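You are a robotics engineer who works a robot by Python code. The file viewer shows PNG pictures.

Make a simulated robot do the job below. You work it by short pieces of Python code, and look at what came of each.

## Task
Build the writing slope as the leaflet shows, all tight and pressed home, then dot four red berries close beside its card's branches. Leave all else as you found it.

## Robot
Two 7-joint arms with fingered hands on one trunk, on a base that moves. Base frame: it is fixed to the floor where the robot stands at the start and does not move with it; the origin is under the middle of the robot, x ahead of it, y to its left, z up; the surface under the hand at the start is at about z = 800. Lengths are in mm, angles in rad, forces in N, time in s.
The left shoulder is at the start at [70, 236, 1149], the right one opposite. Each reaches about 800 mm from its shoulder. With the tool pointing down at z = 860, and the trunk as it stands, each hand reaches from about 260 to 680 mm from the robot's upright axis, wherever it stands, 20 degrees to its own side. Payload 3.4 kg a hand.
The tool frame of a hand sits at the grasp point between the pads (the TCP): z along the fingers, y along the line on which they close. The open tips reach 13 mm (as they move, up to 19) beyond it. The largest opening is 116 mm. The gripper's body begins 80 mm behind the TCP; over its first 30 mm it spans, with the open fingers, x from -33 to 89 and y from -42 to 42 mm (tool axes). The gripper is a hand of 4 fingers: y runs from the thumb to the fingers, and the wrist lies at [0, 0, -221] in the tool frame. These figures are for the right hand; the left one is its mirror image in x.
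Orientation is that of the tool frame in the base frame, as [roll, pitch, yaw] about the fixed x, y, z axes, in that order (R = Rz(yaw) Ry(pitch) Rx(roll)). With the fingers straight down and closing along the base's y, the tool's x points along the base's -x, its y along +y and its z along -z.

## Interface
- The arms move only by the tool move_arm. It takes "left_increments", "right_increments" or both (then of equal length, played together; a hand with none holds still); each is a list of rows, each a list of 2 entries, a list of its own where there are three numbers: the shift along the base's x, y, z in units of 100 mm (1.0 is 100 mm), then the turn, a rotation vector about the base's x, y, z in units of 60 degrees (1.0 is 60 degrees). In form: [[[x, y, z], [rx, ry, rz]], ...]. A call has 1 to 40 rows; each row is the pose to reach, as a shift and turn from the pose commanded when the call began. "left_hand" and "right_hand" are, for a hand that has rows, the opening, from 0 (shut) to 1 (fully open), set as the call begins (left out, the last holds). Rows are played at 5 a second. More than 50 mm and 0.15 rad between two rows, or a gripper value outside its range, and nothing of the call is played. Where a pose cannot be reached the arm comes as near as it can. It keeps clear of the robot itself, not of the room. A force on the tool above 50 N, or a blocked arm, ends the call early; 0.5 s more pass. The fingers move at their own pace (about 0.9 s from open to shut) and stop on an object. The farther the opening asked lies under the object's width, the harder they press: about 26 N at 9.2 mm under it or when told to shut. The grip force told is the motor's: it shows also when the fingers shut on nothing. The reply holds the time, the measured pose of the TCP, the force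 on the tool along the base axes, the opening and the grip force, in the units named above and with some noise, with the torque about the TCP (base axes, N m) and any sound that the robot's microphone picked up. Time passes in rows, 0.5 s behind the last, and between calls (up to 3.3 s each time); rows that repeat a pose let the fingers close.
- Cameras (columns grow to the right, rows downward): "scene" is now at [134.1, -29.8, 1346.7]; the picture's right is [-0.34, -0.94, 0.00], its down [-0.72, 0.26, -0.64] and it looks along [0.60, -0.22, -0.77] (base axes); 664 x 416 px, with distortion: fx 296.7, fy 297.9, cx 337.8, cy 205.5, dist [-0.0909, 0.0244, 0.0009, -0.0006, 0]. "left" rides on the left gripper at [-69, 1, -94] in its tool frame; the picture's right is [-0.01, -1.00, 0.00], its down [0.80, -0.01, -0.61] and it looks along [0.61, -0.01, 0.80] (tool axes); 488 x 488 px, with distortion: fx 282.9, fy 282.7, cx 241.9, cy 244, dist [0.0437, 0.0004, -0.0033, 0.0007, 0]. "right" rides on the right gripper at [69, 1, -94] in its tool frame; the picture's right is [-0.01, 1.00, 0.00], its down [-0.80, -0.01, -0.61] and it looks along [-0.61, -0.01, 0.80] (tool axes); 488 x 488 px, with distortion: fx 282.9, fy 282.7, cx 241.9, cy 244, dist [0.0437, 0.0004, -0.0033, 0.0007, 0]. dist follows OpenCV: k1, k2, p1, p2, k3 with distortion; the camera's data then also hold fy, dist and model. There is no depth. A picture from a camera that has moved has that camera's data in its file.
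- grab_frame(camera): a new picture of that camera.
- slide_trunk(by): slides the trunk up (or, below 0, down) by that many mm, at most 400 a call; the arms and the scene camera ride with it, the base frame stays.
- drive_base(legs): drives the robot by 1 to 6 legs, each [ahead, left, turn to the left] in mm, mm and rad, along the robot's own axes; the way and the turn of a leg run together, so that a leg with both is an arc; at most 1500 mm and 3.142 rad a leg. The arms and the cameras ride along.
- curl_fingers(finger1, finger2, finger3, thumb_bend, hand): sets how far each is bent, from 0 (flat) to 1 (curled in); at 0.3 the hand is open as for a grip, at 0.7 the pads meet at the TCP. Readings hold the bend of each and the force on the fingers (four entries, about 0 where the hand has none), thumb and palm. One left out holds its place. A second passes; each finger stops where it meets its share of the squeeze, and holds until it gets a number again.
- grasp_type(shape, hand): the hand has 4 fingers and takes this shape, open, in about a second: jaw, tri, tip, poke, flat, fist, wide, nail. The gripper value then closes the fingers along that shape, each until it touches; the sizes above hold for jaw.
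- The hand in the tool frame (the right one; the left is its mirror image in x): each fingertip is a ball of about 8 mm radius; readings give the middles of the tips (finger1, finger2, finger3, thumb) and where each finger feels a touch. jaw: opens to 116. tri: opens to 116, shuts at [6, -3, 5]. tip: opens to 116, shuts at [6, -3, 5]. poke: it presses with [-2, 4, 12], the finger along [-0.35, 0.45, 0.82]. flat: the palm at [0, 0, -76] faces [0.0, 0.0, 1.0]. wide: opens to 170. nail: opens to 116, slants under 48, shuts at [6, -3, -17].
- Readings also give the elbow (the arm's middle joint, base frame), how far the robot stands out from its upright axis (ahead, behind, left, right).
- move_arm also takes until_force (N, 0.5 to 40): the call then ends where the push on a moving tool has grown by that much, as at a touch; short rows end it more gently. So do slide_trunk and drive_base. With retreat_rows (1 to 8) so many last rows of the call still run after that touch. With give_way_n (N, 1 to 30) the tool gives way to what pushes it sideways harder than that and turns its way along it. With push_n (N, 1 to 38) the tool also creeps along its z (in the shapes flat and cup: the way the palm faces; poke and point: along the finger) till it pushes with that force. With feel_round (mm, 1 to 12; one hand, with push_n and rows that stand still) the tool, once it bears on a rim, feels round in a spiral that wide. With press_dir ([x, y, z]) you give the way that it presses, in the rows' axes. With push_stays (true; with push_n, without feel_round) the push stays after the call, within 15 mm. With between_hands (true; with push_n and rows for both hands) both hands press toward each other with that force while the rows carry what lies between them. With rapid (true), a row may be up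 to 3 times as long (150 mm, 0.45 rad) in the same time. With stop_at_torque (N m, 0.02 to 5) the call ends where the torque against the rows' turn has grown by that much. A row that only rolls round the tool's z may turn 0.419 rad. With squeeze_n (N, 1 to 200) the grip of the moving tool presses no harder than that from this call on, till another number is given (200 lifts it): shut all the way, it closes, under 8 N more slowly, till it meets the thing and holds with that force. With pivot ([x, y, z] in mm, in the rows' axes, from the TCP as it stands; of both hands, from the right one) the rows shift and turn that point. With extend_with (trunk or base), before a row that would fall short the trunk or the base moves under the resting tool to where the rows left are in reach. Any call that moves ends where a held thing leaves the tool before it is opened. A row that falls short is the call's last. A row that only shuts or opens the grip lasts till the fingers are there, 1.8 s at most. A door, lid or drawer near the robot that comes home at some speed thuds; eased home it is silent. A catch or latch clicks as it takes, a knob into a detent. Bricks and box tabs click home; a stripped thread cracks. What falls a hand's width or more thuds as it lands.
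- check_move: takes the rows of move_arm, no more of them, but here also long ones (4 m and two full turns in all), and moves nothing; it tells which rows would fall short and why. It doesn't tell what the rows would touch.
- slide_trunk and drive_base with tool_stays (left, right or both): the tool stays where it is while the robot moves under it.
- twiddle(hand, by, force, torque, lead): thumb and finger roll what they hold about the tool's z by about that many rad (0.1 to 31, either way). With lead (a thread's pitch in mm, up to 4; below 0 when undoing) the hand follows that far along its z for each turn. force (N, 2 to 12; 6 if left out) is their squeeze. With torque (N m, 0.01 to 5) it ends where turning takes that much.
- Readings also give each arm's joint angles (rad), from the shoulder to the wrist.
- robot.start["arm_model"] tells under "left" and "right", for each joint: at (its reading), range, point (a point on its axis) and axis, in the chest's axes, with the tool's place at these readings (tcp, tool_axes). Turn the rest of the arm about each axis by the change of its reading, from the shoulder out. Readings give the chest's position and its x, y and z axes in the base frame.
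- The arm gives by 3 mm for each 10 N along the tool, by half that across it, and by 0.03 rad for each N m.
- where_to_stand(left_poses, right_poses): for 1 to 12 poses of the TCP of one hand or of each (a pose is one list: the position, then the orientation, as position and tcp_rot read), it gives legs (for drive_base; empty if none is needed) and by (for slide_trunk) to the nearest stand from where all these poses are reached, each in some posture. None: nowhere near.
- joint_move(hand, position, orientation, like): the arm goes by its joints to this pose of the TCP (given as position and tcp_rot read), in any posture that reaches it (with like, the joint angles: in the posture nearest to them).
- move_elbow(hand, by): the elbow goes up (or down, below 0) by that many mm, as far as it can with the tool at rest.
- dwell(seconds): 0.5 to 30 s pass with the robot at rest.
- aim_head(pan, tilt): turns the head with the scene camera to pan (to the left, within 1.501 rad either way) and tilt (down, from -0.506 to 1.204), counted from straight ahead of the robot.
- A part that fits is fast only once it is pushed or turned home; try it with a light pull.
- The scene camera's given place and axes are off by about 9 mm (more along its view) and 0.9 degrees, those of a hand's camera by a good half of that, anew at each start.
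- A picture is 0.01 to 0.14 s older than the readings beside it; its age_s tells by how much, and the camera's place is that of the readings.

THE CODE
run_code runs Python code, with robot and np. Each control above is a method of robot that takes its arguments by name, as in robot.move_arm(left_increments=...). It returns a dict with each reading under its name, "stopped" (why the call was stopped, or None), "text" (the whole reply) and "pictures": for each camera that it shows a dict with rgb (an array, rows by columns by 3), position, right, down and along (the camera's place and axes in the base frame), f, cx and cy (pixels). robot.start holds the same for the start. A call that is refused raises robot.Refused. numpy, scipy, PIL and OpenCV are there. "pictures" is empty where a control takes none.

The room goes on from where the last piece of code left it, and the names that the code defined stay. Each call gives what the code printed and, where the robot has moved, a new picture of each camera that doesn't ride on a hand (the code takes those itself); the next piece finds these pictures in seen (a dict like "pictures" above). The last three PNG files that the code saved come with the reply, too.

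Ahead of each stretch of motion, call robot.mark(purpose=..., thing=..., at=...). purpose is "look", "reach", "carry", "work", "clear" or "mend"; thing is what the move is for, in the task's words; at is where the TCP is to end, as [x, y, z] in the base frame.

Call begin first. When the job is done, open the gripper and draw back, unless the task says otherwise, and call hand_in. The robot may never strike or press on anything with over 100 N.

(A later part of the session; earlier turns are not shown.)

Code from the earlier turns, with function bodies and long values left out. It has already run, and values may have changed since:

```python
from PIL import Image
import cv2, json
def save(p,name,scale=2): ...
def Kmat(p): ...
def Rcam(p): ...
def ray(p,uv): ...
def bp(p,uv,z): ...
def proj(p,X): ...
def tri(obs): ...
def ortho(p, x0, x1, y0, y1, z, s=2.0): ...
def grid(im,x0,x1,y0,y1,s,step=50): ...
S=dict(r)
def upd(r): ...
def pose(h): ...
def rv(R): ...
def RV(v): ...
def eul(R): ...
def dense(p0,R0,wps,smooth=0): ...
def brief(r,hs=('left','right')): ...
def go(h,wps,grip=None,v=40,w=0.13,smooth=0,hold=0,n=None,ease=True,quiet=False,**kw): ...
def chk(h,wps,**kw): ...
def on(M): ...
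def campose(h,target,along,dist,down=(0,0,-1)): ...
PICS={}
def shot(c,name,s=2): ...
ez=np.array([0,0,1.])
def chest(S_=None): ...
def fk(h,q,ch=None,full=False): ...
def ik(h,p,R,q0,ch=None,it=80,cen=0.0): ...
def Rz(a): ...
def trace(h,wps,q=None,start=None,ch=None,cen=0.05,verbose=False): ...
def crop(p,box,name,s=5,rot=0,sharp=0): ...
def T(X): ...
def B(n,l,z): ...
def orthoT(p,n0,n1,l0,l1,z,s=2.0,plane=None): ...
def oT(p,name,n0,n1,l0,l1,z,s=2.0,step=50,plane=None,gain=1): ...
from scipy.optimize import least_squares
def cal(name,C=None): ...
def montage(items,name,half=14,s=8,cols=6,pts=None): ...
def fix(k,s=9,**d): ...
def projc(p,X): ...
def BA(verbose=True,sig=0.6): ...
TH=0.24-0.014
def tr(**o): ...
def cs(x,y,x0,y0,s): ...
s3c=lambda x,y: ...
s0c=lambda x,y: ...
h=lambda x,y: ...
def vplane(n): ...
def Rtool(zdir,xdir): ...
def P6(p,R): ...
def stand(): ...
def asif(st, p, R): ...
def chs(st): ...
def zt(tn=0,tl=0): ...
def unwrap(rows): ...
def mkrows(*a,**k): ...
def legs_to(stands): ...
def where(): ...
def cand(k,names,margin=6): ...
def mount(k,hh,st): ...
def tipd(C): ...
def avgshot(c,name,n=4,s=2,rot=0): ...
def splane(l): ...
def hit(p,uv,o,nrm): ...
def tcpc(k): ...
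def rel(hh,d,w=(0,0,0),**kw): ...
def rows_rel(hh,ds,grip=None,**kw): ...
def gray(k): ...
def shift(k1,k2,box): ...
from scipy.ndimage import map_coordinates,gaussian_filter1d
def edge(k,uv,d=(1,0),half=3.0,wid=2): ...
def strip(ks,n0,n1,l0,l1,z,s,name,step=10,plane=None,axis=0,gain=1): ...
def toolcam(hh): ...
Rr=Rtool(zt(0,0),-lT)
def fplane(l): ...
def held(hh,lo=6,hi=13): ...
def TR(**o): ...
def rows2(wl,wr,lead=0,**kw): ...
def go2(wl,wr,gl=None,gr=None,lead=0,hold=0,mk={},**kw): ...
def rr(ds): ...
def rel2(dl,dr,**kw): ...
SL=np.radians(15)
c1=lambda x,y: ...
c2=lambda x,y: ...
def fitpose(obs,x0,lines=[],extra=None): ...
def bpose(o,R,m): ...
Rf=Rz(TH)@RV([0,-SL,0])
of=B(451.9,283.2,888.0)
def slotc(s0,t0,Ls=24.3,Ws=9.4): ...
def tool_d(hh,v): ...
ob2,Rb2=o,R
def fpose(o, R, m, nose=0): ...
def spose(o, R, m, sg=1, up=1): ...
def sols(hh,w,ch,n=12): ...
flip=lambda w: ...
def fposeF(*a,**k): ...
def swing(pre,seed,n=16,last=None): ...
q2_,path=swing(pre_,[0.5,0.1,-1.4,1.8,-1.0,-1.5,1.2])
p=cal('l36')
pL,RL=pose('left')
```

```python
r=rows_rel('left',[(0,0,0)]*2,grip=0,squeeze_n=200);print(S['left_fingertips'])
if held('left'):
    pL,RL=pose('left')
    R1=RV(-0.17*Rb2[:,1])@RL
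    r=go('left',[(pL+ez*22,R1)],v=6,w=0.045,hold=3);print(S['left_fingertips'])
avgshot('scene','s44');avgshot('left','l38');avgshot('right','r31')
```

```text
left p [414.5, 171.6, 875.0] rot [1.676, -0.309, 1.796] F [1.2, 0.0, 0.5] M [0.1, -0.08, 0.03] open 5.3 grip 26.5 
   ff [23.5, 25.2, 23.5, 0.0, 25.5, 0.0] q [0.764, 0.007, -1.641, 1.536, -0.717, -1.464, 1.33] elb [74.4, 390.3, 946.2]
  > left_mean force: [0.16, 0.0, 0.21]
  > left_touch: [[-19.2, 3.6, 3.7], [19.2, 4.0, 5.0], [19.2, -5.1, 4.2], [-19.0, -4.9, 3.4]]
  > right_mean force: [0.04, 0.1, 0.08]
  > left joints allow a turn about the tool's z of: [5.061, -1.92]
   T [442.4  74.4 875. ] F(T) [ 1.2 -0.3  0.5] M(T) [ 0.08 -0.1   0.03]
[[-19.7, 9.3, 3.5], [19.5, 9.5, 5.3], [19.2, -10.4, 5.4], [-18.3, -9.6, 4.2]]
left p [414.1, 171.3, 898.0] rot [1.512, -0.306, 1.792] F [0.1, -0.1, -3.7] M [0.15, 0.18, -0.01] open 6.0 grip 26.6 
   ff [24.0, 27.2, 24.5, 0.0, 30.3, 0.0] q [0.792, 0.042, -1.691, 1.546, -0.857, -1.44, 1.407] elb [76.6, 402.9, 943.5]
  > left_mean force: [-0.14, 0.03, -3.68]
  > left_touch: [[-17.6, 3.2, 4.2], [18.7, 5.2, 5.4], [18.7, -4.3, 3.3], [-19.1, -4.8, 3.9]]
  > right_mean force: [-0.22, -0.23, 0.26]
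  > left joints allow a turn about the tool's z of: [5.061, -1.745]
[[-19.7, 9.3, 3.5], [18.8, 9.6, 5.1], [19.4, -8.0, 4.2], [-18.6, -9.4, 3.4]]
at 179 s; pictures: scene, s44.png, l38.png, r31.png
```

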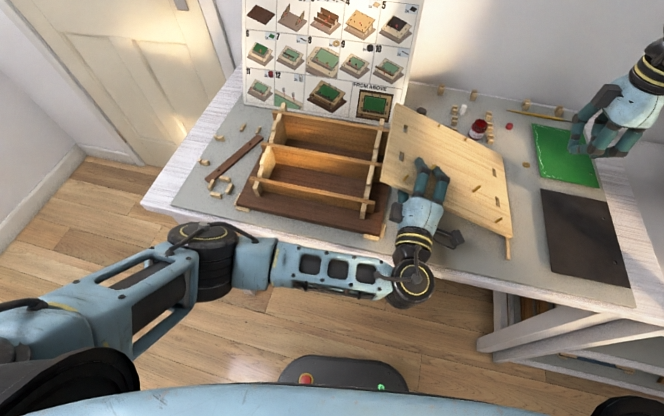

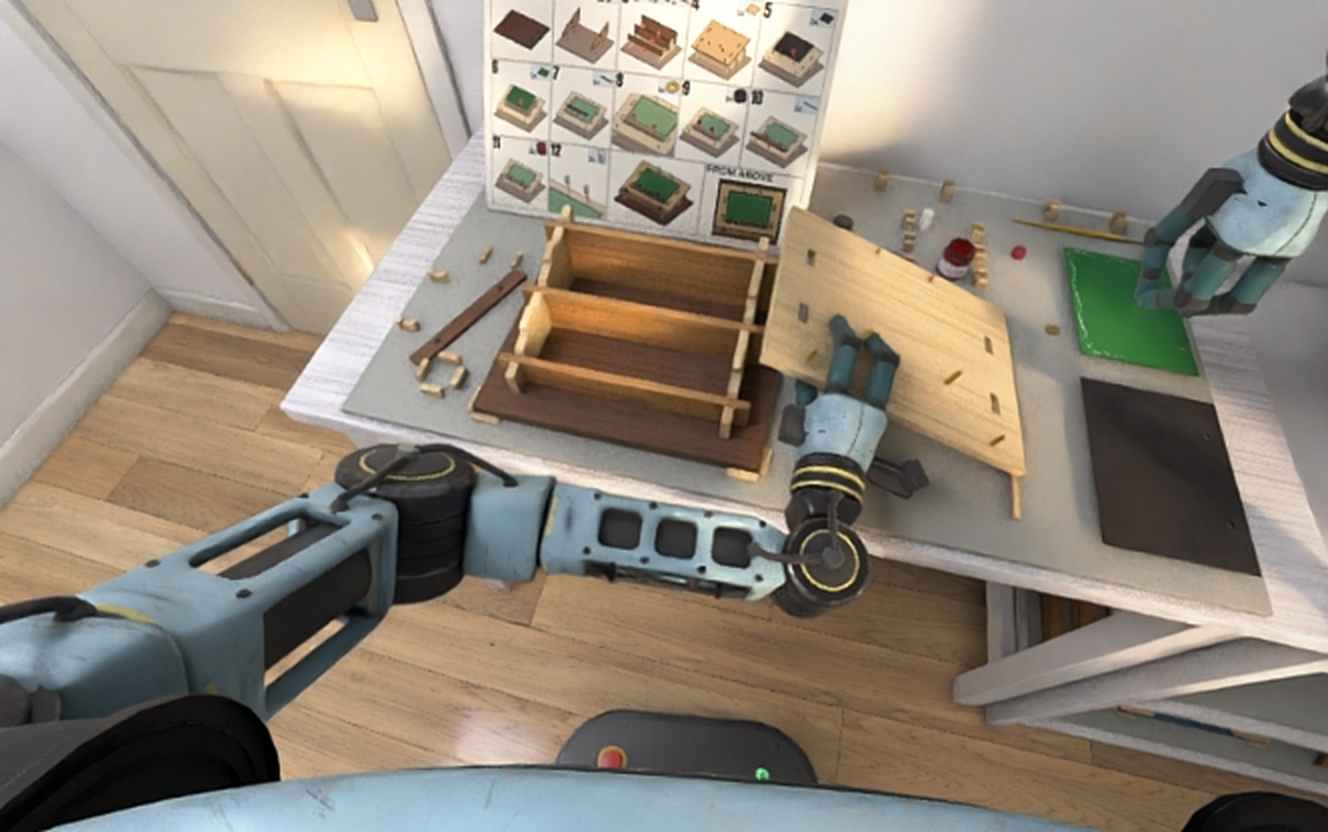

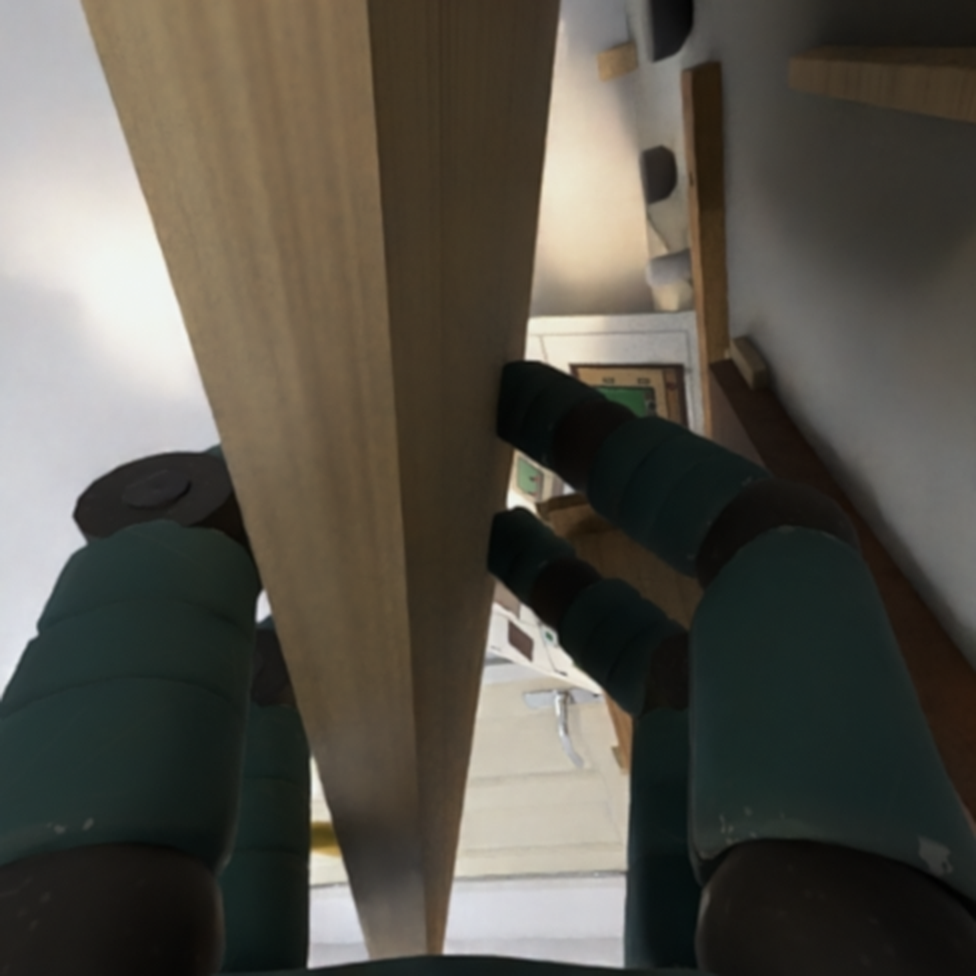

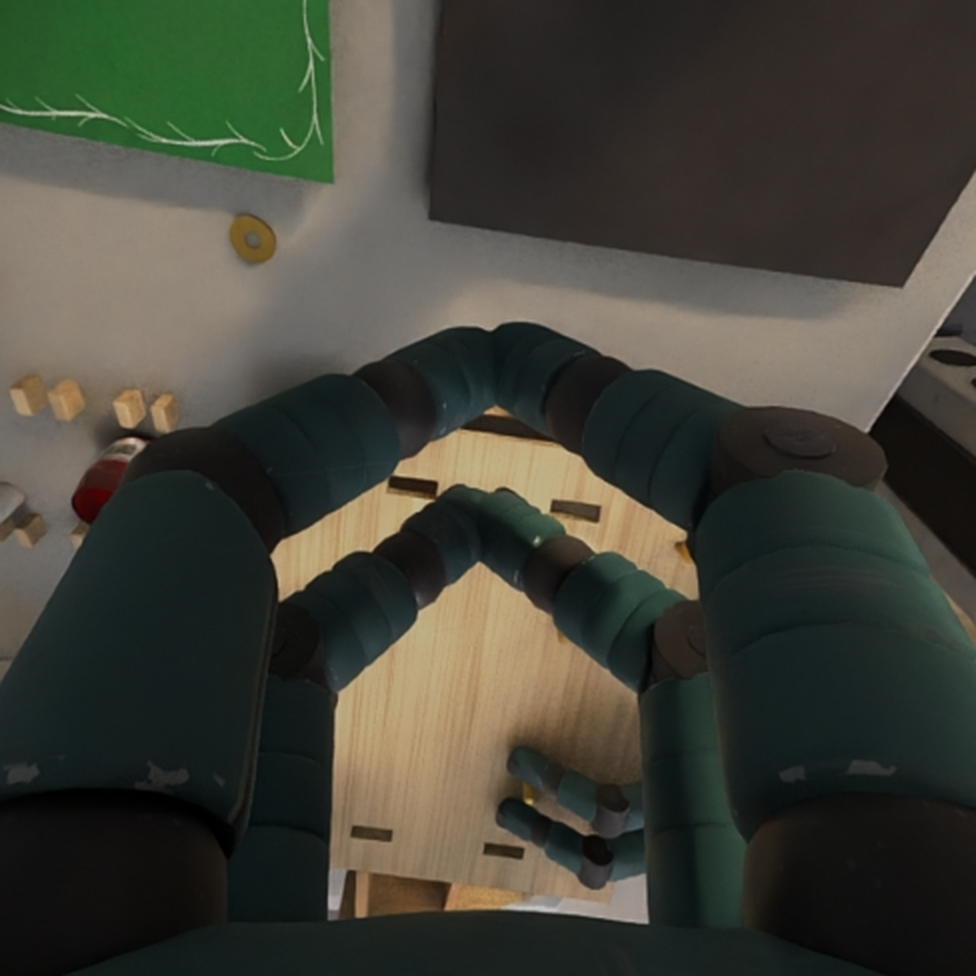

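```python
obs=[('s44',h(810,258),(40,110,0)),('s44',h(803,313),(-40,110,0)),('s44',h(988,345),(40,-110,0)),('s44',h(994,403),(-40,-110,0)),('s44',h(792,207),(112,140,0)),('s44',h(1007,313),(112,-140,0)),
('r31',h(412,487),(40,-110,0)),('r31',h(576,511),(-40,-110,0)),('r31',h(371,833),(40,110,0)),('r31',h(503,850),(-40,110,0))]
o,R,s=fitpose(obs,np.r_[485,18,880,0.3,0,0]);print(T(o).round(1),eul(Rz(-TH)@R).round(3),s.fun.round(1))
pL,RL=pose('left')
oH,RH=RL.T@(o-pL),RL.T@R
print(oH.round(1),RH.round(3),(R.T@(pL-o)).round(1))
def Lfor(o,R):
    Q=R@RH.T;return o-Q@oH,Q
def clear_frame(pts):
    # height of points over the frame's slope line
    X=np.array([T(p) for p in pts]);return X[:,2]-(879.3+(X[:,0]-454.2)*np.tan(SL))
oh=B(454,283,930);Rh=Rz(TH)
w=Lfor(oh,Rh);print(T(w[0]),T(w[1][:,2]))
kn=np.array([[0,-y,z] for y,z in((18,5),(35,-15),(48,-38),(54,-38),(46,-60),(42,-85))]);print([T(w[0]+w[1]@k).round() for k in kn],clear_frame([w[0]+w[1]@k for k in kn]))
```

```text
[485.4  19.8 880.8] [0.339 0.073 0.006] [ 0.4 -0.3 -0.1 -0.6  0.2  0.1  0.4 -0.   0.1 -1.6 -1.7 -0.9  0.7 -0.  -0.3  0.3  0.4 -0.9  0.3 -0.2]
[-56.8  -2.7  43.7] [[-0.012  0.999 -0.033]
 [-0.131  0.031  0.991]
 [ 0.991  0.016  0.131]] [-44.3  56.2  -4.9]
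[409.688 339.18  925.078] [0.991 0.016 0.131]
[array([417., 339., 908.]), array([399., 338., 888.]), array([378., 337., 873.]), array([379., 337., 867.]), array([356., 337., 872.]), array([331., 337., 872.])] [38.563 23.818 13.581  7.425 18.6   26.076]
at 179 s; pictures: none, as the robot has not moved
```

```python
corner=B(554,283.2,906.0)
def onback(pitch,gap=0):
    R=Rz(TH)@RV([0,-pitch,0]);return corner+R@np.array([-103.3,0,9+gap]),R
oh,Rh=onback(np.radians(-6),4)
def sync(keys,counts):
    # keys: list of {hand:(p,R)}; a smooth way through them, counts rows per leg
    from scipy.interpolate import PchipInterpolator as PI
    out={};tk=np.r_[0,np.cumsum(counts)]
    for hh in keys[0]:
        p0,R0=pose(hh);X=[np.zeros(6)]+[np.r_[(k[hh][0]-p0)/100,rv(k[hh][1]@R0.T)/(np.pi/3)] for k in keys]
        X=np.array([X[0]]+X+[X[-1]]);f=PI(np.r_[-1,tk,tk[-1]+1],X)
        out[hh+'_increments']=[[list(map(float,x[:3])),list(map(float,x[3:]))] for x in f(np.arange(1,tk[-1]+1))]
    return out
def steps(a):
    for k,v in a.items():
        X=np.array([[0]*6]+[r[0]+r[1] for r in v]);Q=[RV(x[3:]*np.pi/3) for x in X]
        print(k,len(v),'max step',np.linalg.norm(np.diff(X[:,:3],axis=0),axis=1).max().round(3)*100,max(np.linalg.norm(rv(Q[i+1]@Q[i].T)) for i in range(len(v))).round(3))
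def tracerows(hh,rows,show=4):
    p0,R0=pose(hh);q=np.array(S[hh+'_joint angles'])
    for i,(a,b) in enumerate(rows):
        p=p0+100*np.array(a);q,e,el,m=ik(hh,p,RV(np.array(b)*np.pi/3)@R0,q,None,it=15,cen=0.02)
        if i%show==show-1 or i==len(rows)-1:print(hh,i,T(p).round(),'elb',T(el).round(),q.round(1),round(e),round(m,2))
Rpre=spose(oh,Rh,(0,-172,-4.5),1,-1)
R_half=RV(0.5*rv(Rpre[1]@Rr.T))@Rr
keys=[dict(left=Lfor(B(478,45,942),Rz(TH)@RV([0.06,0.08,0])),right=(B(480,-165,955),R_half)),
      dict(left=Lfor(B(460,200,944),Rh),right=(B(460,5,940),RV(0.9*rv(Rpre[1]@Rr.T))@Rr)),
      dict(left=Lfor(oh,Rh),right=Rpre)]
a=sync(keys,[9,9,7]);steps(a);print(robot.check_move(**a)['text']);tracerows('right',a['right_increments']);tracerows('left',a['left_increments'])
p0,R0=pose('left')
for i,(d,w_) in enumerate(a['left_increments']):
    Q=RV(np.array(w_)*np.pi/3)@R0;o_=p0+100*np.array(d)+Q@oH;R_=Q@RH
    if i%2==0:print(i,[T(o_+R_@np.array(m)).round().tolist() for m in[(112,140,-9),(-110,140,-9),(0,-140,-9)]])
```

```text
left_increments 25 max step 21.5 0.043
right_increments 25 max step 23.7 0.174
every row is in reach
left fingertips at the last pose, as now bent (base frame): [[330.0, 405.0, 939.0], [322.0, 442.0, 939.0], [322.0, 441.0, 921.0], [330.0, 405.0, 921.0]]
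right fingertips at the last pose, as now bent (base frame): [[395.0, 209.0, 933.0], [432.0, 216.0, 925.0], [431.0, 216.0, 919.0], [396.0, 208.0, 924.0]]
right 3 [ 497. -185.  964.] elb [ 245. -294. 1134.] [ 1.5  1.  -1.3  1.2 -1.4  1.8  0.5] 0 0.17
right 7 [ 483. -170.  957.] elb [ 258. -278. 1120.] [ 1.4  0.9 -1.4  0.8 -1.   1.9  0.7] 0 0.08
right 11 [ 471. -126.  950.] elb [ 240. -293. 1095.] [ 1.3  1.  -1.3  0.9 -0.6  1.8  1. ] 0 0.22
right 15 [463. -35. 944.] elb [ 216. -309. 1071.] [ 1.1  1.1 -1.3  1.2 -0.3  1.4  1.3] 0 0.6
right 19 [457.  43. 935.] elb [ 213. -303. 1050.] [ 0.9  1.  -1.3  1.4 -0.2  1.1  1.3] 0 0.91
right 23 [452. 107. 926.] elb [ 220. -283. 1027.] [ 0.9  0.9 -1.3  1.5 -0.2  0.9  1.3] 0 1.02
right 24 [452. 111. 925.] elb [ 221. -282. 1025.] [ 0.9  0.9 -1.3  1.5 -0.1  0.9  1.3] 0 1.02
left 3 [440.  80. 917.] elb [149. 378. 934.] [ 0.7  0.1 -1.6  1.6 -0.9 -1.4  1.4] 0 0.47
left 7 [435.  96. 942.] elb [133. 388. 922.] [ 0.6  0.1 -1.5  1.7 -1.  -1.4  1.4] 0 0.52
left 11 [428. 139. 944.] elb [110. 424. 914.] [ 0.6  0.3 -1.4  1.9 -1.  -1.3  1.4] 0 0.62
left 15 [419. 222. 944.] elb [ 72. 496. 926.] [ 0.5  0.5 -1.3  2.1 -0.9 -1.2  1.5] 0 0.41
left 19 [413. 287. 941.] elb [ 37. 546. 952.] [ 0.4  0.8 -1.2  2.2 -0.9 -1.1  1.6] 0 0.31
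left 23 [408. 336. 930.] elb [ 11. 576. 978.] [ 0.3  1.  -1.1  2.2 -1.  -1.   1.7] 0 0.29
left 24 [408. 339. 929.] elb [  9. 577. 979.] [ 0.3  1.  -1.1  2.2 -1.  -1.   1.8] 0 0.29
0 [[599.0, 156.0, 911.0], [378.0, 155.0, 928.0], [482.0, -109.0, 829.0]]
2 [[598.0, 160.0, 917.0], [376.0, 159.0, 933.0], [482.0, -110.0, 850.0]]
4 [[595.0, 167.0, 925.0], [374.0, 166.0, 941.0], [481.0, -108.0, 881.0]]
6 [[592.0, 176.0, 931.0], [371.0, 175.0, 948.0], [479.0, -103.0, 910.0]]
8 [[589.0, 186.0, 932.0], [368.0, 185.0, 950.0], [477.0, -94.0, 925.0]]
10 [[586.0, 206.0, 930.0], [364.0, 206.0, 949.0], [474.0, -74.0, 929.0]]
12 [[581.0, 242.0, 927.0], [360.0, 242.0, 948.0], [469.0, -38.0, 932.0]]
14 [[576.0, 285.0, 925.0], [355.0, 285.0, 947.0], [465.0, 5.0, 934.0]]
16 [[572.0, 324.0, 924.0], [351.0, 324.0, 947.0], [461.0, 44.0, 935.0]]
18 [[569.0, 355.0, 923.0], [348.0, 355.0, 946.0], [458.0, 75.0, 934.0]]
20 [[566.0, 386.0, 918.0], [345.0, 386.0, 941.0], [455.0, 106.0, 929.0]]
22 [[564.0, 412.0, 912.0], [343.0, 412.0, 935.0], [453.0, 132.0, 924.0]]
24 [[563.0, 423.0, 909.0], [342.0, 423.0, 932.0], [452.0, 143.0, 921.0]]
at 179 s; pictures: scene
```

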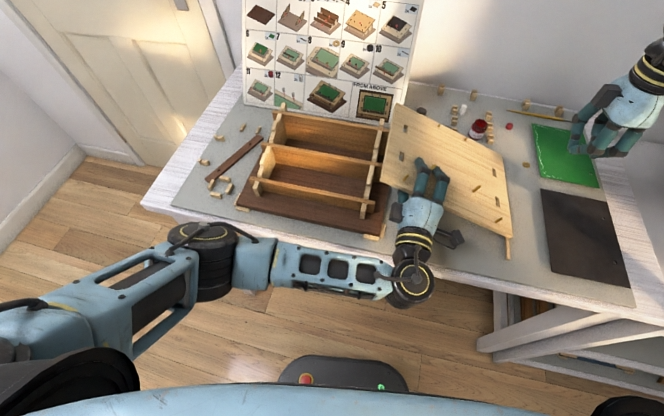

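```python
oh,Rh=onback(np.radians(-5),11)
Rpre=spose(oh,Rh,(0,-172,-6),1,-1);wR=rv(Rpre[1]@Rr.T)
keys=[dict(left=Lfor(B(478,42,944),Rz(TH)@RV([0.06,0.07,0])),right=(B(482,-168,957),RV(0.4*wR)@Rr)),
      dict(left=Lfor(B(460,200,946),Rh),right=(B(460,5,943),RV(0.82*wR)@Rr)),
      dict(left=Lfor(oh,Rh),right=Rpre)]
a=sync(keys,[9,9,7]);steps(a)
robot.mark(purpose="carry",thing="top board",at=[float(x) for x in keys[-1]['left'][0]])
c=robot.check_move(**a)['text']
if 'every row' in c:
    r=upd(robot.move_arm(**a,right_hand=0.25));brief(r);where()
else:print(c)
avgshot('scene','s45');avgshot('left','l39');avgshot('right','r32')
```

```text
left_increments 25 max step 22.2 0.044
right_increments 25 max step 24.4 0.14
left p [322.1, 422.1, 932.8] rot [1.524, 0.037, 1.814] F [-0.5, -0.1, -3.4] M [0.16, 0.19, 0.01] open 5.4 grip 25.8 
   ff [22.4, 26.8, 24.7, 0.1, 28.1, 0.1] q [0.764, 1.005, -1.576, 2.229, -0.927, -1.222, 1.892] elb [-78.0, 589.4, 1019.3]
right p [414.0, 209.2, 927.9] rot [1.571, -0.083, -2.914] F [0.0, -0.1, 0.0] M [-0.01, 0.03, 0.0] open 28.6 grip 0.0 
   ff [0.0, 0.1, 0.1, 0.0, 0.1, 0.0] q [0.642, 0.867, -0.946, 1.524, -0.412, 0.911, 1.436] elb [254.9, -224.0, 995.0]
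  > left_touch: [[-18.2, 4.5, 2.7], [18.5, 5.3, 5.5], [17.6, -3.4, 4.3], [-18.4, -5.2, 3.9]]
  > left joints allow a turn about the tool's z of: [5.236, -1.222]
  > right joints allow a turn about the tool's z of: [2.269, -4.887]
stand [-61.3 118.9] 0.148 chest z 1142.1
left T [408.5 339.2 932.8] elbow [  56.  592. 1019.]
right T [450.3 111.1 927.9] elbow [ 198. -275.  995.]
at 186 s; pictures: scene, s45.png, l39.png, r32.png
```

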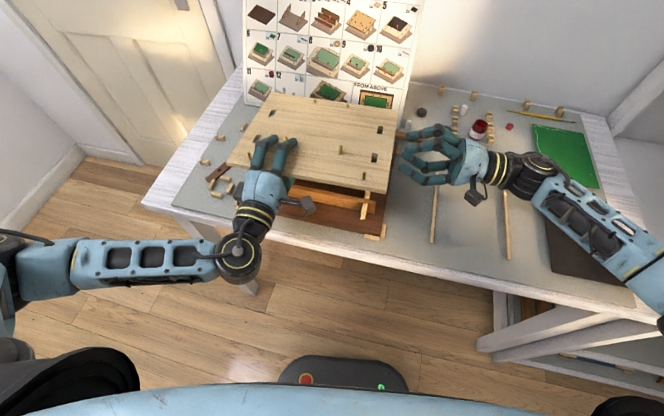

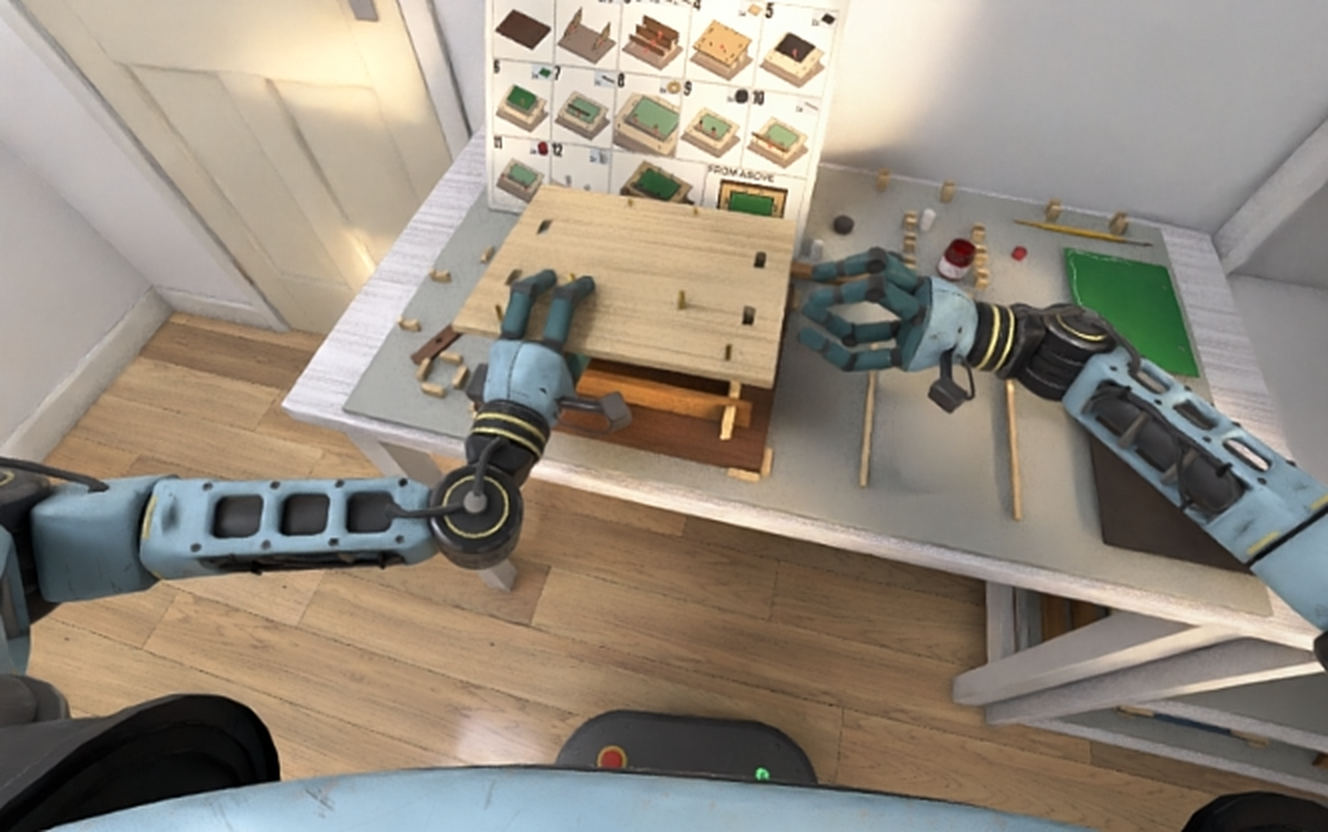

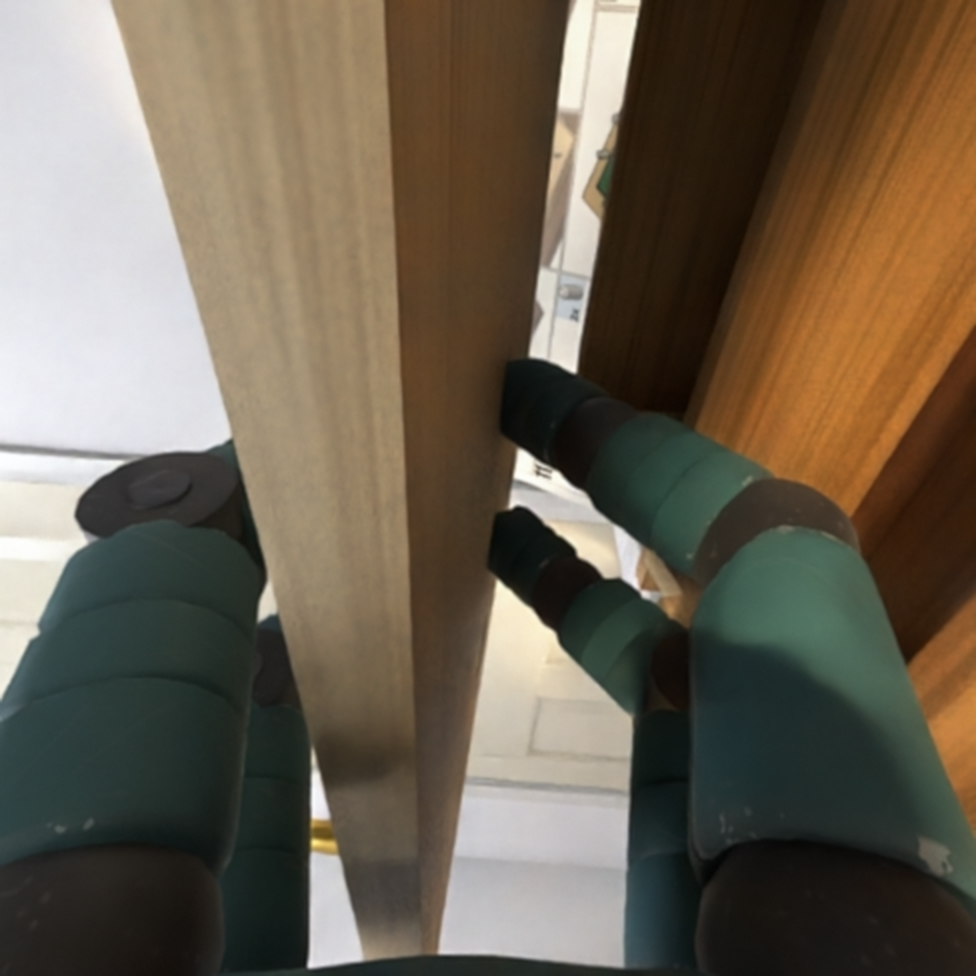

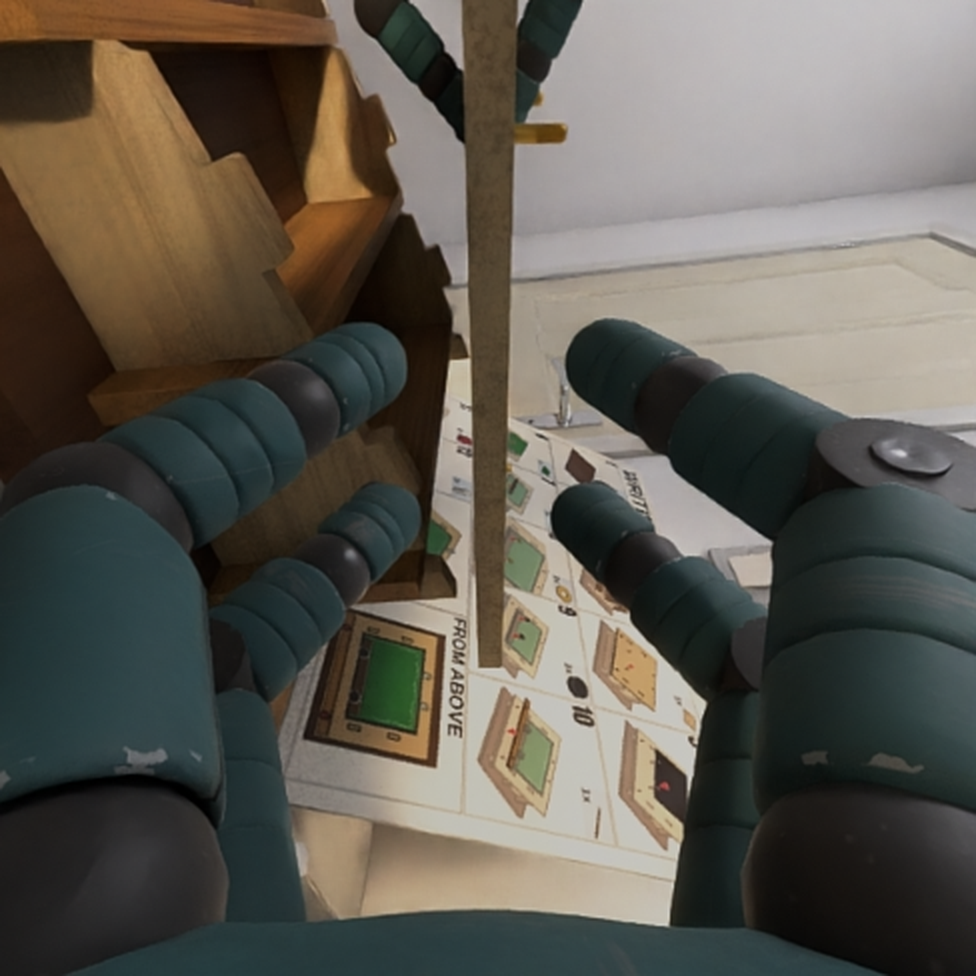

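```python
def overlay(name,segs,box,s,file=None,gain=1.0):
    p=cal(name);x0,y0,x1,y1=box
    M=np.array([[s,0,-(x0)*s+(s-1)/2],[0,s,-(y0)*s+(s-1)/2]],float)
    im=cv2.warpAffine(np.asarray(p['rgb'],np.float32),M,(int((x1-x0)*s),int((y1-y0)*s)),flags=cv2.INTER_CUBIC)
    im=(im*gain).clip(0,255).astype('uint8')
    for col,P in segs:
        P=np.array(P,float)
        if len(P)>1:P=np.concatenate([np.linspace(P[i],P[i+1],6) for i in range(len(P)-1)])
        uv=(projc(p,P)@M[:,:2].T+M[:,2])
        if len(P)>1:cv2.polylines(im,[np.round(uv*8).astype(np.int32)],False,col,1,cv2.LINE_AA,3)
        else:cv2.circle(im,tuple(np.round(uv[0]*8).astype(int)),12,col,-1,cv2.LINE_AA,3)
    if file:Image.fromarray(im).save(file)
    return im
def boardsegs(o,R,col=(255,0,0)):
    X=lambda L:[o+R@np.array(m,float) for m in L]
    out=[(col,X([(-110.5,140,z),(112,140,z),(112,-140,z),(-110.5,-140,z),(-110.5,140,z)])) for z in(0,-9)]
    for a in(-40,40):
        for b in(-110,110):out.append((col,X([(a+i*12.15,b+j*4.7,0) for i,j in((-1,-1),(1,-1),(1,1),(-1,1),(-1,-1))])))
    for a,b,z in[(-44,50,18),(-94.5,100,14),(98,35,8)]:
        for sg in(1,-1):out.append((col,X([(a,b*sg,0),(a,b*sg,z)])))
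    return out
def framesegs(col=(0,255,255)):
    X=lambda L:[of+Rf@np.array(m,float) for m in L]
    out=[(col,[B(n,l,823.9) for n,l in((329,133),(580,133),(580,432),(329,432),(329,133))])]
    for b in(-114.5,105.5):
        out.append((col,X([(-100,b,-9),(-52,b,-9),(-52,b,-1),(-28,b,-1),(-28,b,-9),(28,b,-9),(28,b,-1),(52,b,-1),(52,b,-9),(103.3,b,-9)])))
    return out
pL,RL=pose('left');o1,R1=pL+RL@oH,RL@RH
overlay('s45',boardsegs(o1,R1)+framesegs(),(215,80,415,250),6,'ov1.png');overlay('r32',boardsegs(o1,R1)+framesegs(),(0,0,330,360),3.4,'ov2.png',1.5);
```

```text
at 186 s; pictures: ov1.png, ov2.png
```

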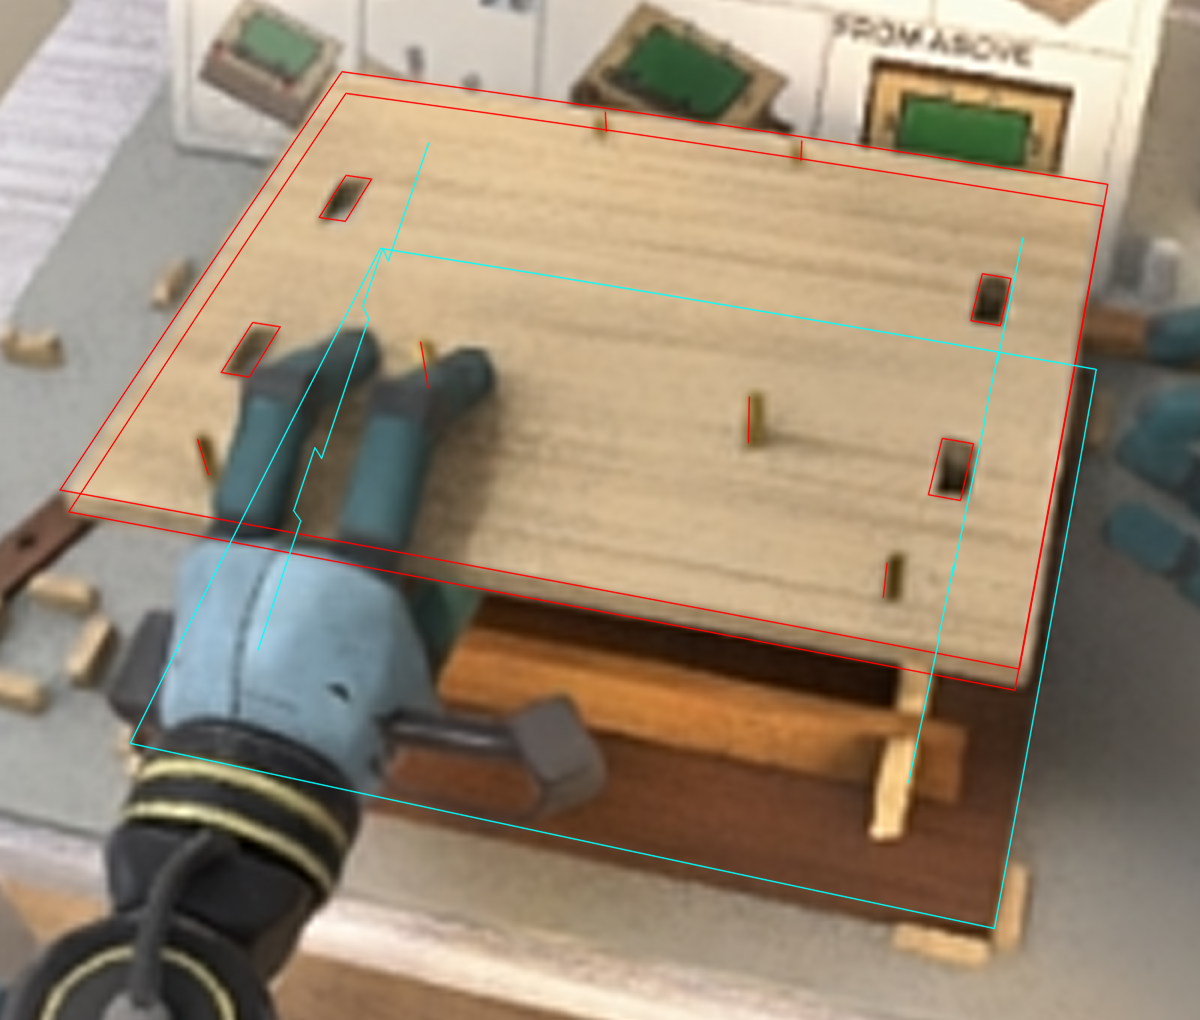

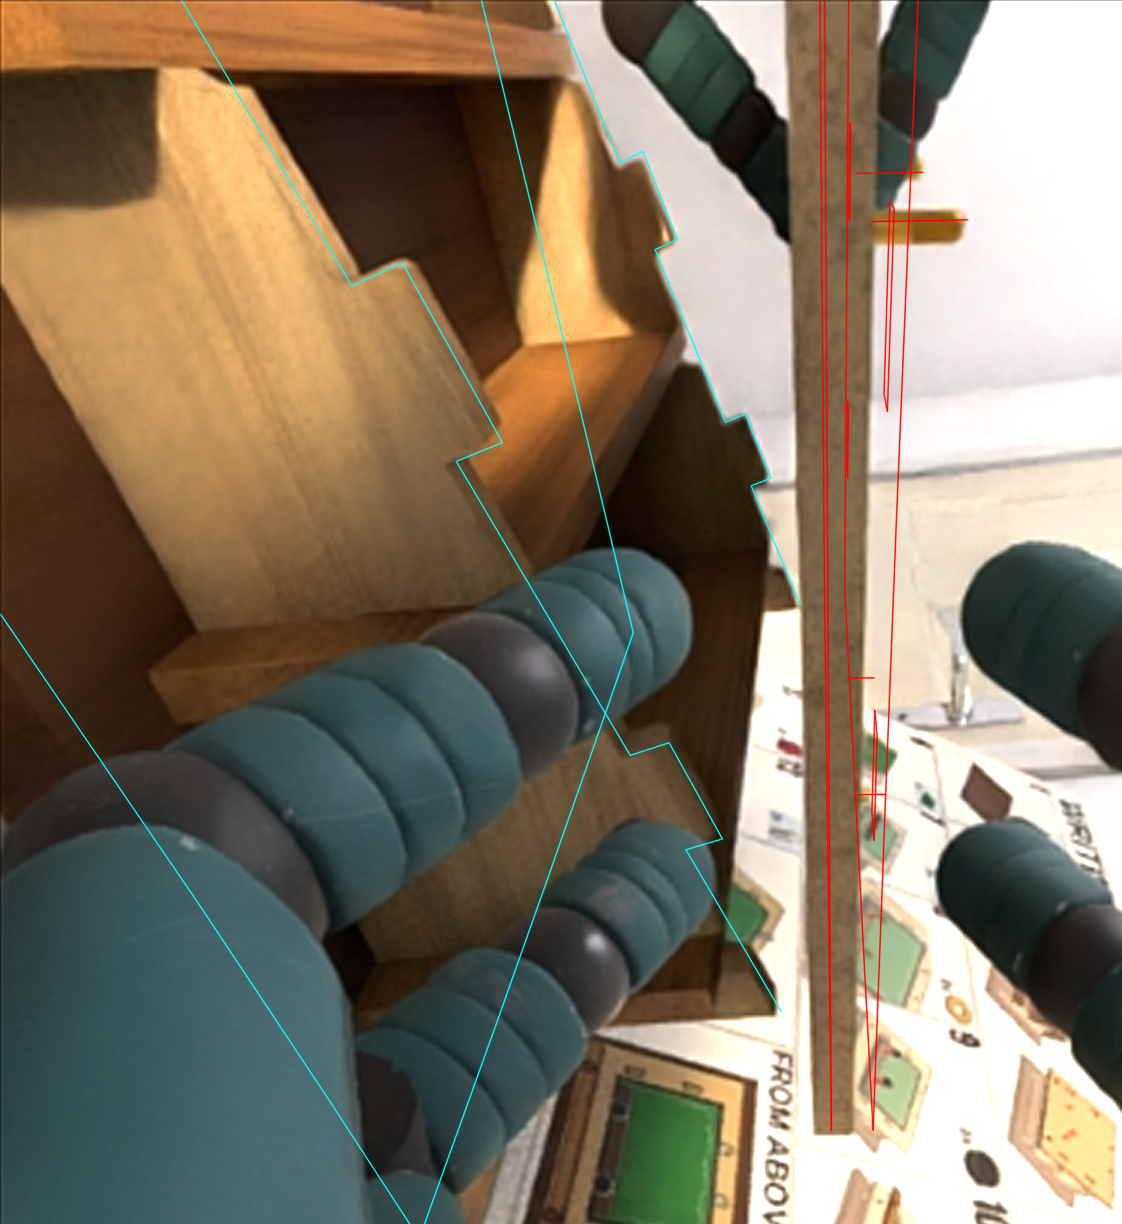

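```python
from scipy.ndimage import spline_filter
_SP={}
def _sp(k):
    if k not in _SP:_SP[k]=[spline_filter(np.asarray(PICS[k]['rgb'],float)[...,c],3) for c in range(3)]
    return _SP[k]
def edge2(k,uv,d,half=2.5,wid=1):
    q=np.array([-d[1],d[0]]);t=np.arange(-half-2,half+2.01,0.1);w=np.arange(-wid,wid+.01,1.0)
    Pp=np.array(uv)[None,None]+t[:,None,None]*d+w[None,:,None]*q
    pr=np.stack([map_coordinates(a,[Pp[...,1],Pp[...,0]],order=3,mode='nearest',prefilter=False).mean(1) for a in _sp(k)],1)
    g=np.linalg.norm(gaussian_filter1d(pr,5,axis=0,order=1),axis=1)*10;g[np.abs(t)>half]=0;i=g.argmax()
    return np.array(uv)+d*t[i],g[i],abs(t[i])<half-0.15
def efit(items,o,R,free=range(6),halves=(3,1.5,1.2),gmin=8,pts=[],verbose=True,extra=None):
    cams={k:cal(k) for k in {i[0] for i in items}|{i[0] for i in pts}};free=list(free)
    for half in halves:
        M=[]
        for j,(k,a,b) in enumerate(items):
            a=np.array(a,float);b=np.array(b,float);e=projc(cams[k],np.array([o+R@a,o+R@b]));n=int(np.clip(np.linalg.norm(e[1]-e[0])/4,2,12))
            for f in (np.arange(n)+.5)/n:
                m=a+(b-a)*f;u=projc(cams[k],np.array([o+R@m,o+R@(m+(b-a)*.01)]));d=u[1]-u[0];d=np.array([-d[1],d[0]])/np.linalg.norm(d)
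                H,W_=PICS[k]['rgb'].shape[:2]
                if not(3<u[0,0]<W_-4 and 3<u[0,1]<H-4):continue
                v,g,ok=edge2(k,u[0],d,half)
                if ok and g>gmin:M.append((k,m,v,d,j))
        def res(x):
            y=np.zeros(6);y[free]=x;o2=o+R@y[:3];R2=R@RV(y[3:]/100)
            r=[(projc(cams[k],o2+R2@m)[0]-v)@d for k,m,v,d,j in M]
            for k,uv,m in pts:r+=list(projc(cams[k],o2+R2@np.array(m,float))[0]-uv)
            if extra:r+=list(extra(o2,R2))
            return np.array(r)
        s=least_squares(res,np.zeros(len(free)),loss='soft_l1',f_scale=0.4);y=np.zeros(6);y[free]=s.x;o=o+R@y[:3];R=R@RV(y[3:]/100)
    if verbose:
        J=np.array([m[4] for m in M]);print('n',len(M),'rms',np.sqrt(np.mean(s.fun**2)).round(2),'per seg',[round(float(s.fun[:len(M)][J==j].mean()),1) if (J==j).any() else None for j in range(len(items))])
    return o,R
def slotsegs(k,which):
    out=[]
    for a,b in which:
        out+=[(k,(a-9,b+j*4.7,0),(a+9,b+j*4.7,0)) for j in(-1,1)]+[(k,(a+i*12.15,b-2.5,0),(a+i*12.15,b+2.5,0)) for i in(-1,1)]
    return out
ov=lambda x,y,box,s:((x+.5)/s-.5+box[0],(y+.5)/s-.5+box[1])
b2=(0,0,330,360)
pts=[('r32',ov(814,1134,b2,3.4),(112,-140,-9)),('r32',ov(854,1134,b2,3.4),(112,-140,0)),('r32',ov(963,226,b2,3.4),(-44,-50,18)),('r32',ov(923,168,b2,3.4),(-44,50,18))]
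o1,R1,s=fitpose(pts+[('s45',ov(756,394,(215,80),6),(-44,-50,18)),('s45',ov(896,555,(215,80),6),(-94.5,-100,14)),('s45',ov(203,437,(215,80),6),(-94.5,100,14)),('s45',ov(345,198,(215,80),6),(40,110,0)),('s45',ov(992,300,(215,80),6),(40,-110,0))],np.r_[T(o1),0,0.09,0],[('r32',ov(786,5,b2,3.4),(-100,-140,-9),(100,-140,-9)),('r32',ov(879,5,b2,3.4),(-100,-140,0),(100,-140,0))])
print(T(o1).round(1),rv(Rz(-TH)@R1).round(4),s.fun.round(1))
items=[('s45',(112,130,0),(112,-130,0)),('s45',(-100,140,0),(100,140,0)),('s45',(-100,-140,0),(100,-140,0)),('s45',(-110.5,-20,-9),(-110.5,-135,-9)),('r32',(-60,-140,0),(105,-140,0)),('r32',(-60,-140,-9),(105,-140,-9))]+slotsegs('s45',[(40,110),(40,-110),(-40,-110)])
o1,R1=efit(items,o1,R1,pts=pts);print(T(o1).round(1),rv(Rz(-TH)@R1).round(4))
for l in(173.2,393.1):print('corner in board',(R1.T@(B(554,l,906)-o1)).round(1))
pR,RR_=pose('right');print('R tcp in board',(R1.T@(pR-o1)).round(1),(R1.T@(tcpc('r32')[0]-o1)).round(1))
```

```text
[453.3 282.  933.7] [0.018 0.086 0.018] [-0.1 -0.3  0.2 -0.1 -1.   0.3  0.8  0.4  0.2  0.9  0.3  1.9  0.   0.4 -0.2 -0.3 -0.   0.5  0.1  0.5]
n 96 rms 0.45 per seg [0.1, -0.1, 0.1, 0.1, -0.1, -0.0, -0.0, -0.2, -0.1, 0.3, -0.2, -0.0, -0.1, -0.0, 0.1, 0.3, -0.5, -0.1]
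[454.1 282.5 932.9] [0.015 0.087 0.028]
corner in board [  98.7 -112.3  -16.7]
corner in board [104.9 107.5 -19.6]
R tcp in board [  -8.2 -171.2   -3. ] [  -8.  -172.3   -5.2]
at 186 s; pictures: none, as the robot has not moved
```

```python
R1=Rz(TH)@RV([0.016,0.087,0.024])
pL,RL=pose('left');oH,RH=RL.T@(o1-pL),RL.T@R1
oh,Rh=onback(np.radians(-5),3)
pR,RR_=pose('right');dR=pR-tcpc('r32')[0]
wR_=spose(oh,Rh,(0,-132,-4.5),1,-1)
keys=[dict(left=Lfor(oh,Rh),right=(wR_[0]+dR*0.5,wR_[1]))]
a=sync(keys,[6]);steps(a)
robot.mark(purpose="reach",thing="top board's right edge",at=[float(x) for x in wR_[0]])
r=upd(robot.move_arm(**a));brief(r);where()
avgshot('right','r33')
pL,RL=pose('left');o1,R1=pL+RL@oH,RL@RH
overlay('r33',boardsegs(o1,R1)+framesegs(),(0,0,400,400),2.6,'ov2.png',1.5);
```

```text
left_increments 6 max step 1.7000000000000002 0.007
right_increments 6 max step 9.8 0.001
left p [321.1, 423.1, 926.2] rot [1.53, 0.049, 1.791] F [0.4, 0.5, -3.9] M [0.18, 0.2, 0.02] open 5.3 grip 26.0 
   ff [22.4, 26.7, 24.6, 0.0, 28.3, 0.1] q [0.757, 1.021, -1.58, 2.218, -0.949, -1.187, 1.936] elb [-87.7, 590.7, 1021.0]
right p [406.4, 248.5, 924.9] rot [1.572, -0.095, -2.914] F [0.3, -0.6, 0.2] M [-0.01, 0.02, -0.02] open 28.6 grip 0.1 
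   ff [0.0, 0.0, 0.0, 0.0, 0.0, 0.1] q [0.684, 0.77, -0.993, 1.497, -0.454, 0.843, 1.464] elb [267.9, -197.2, 985.4]
  > left_touch: [[-18.6, 3.8, 3.5], [19.3, 4.8, 5.3], [18.2, -3.5, 4.0], [-19.9, -4.9, 4.4]]
  > left joints allow a turn about the tool's z of: [5.236, -1.222]
  > right joints allow a turn about the tool's z of: [2.269, -4.887]
stand [-61.3 118.9] 0.148 chest z 1142.1
left T [407.7 340.4 926.2] elbow [  47.  595. 1021.]
right T [451.7 151.1 924.9] elbow [ 217. -252.  985.]
at 188 s; pictures: scene, r33.png, ov2.png
```

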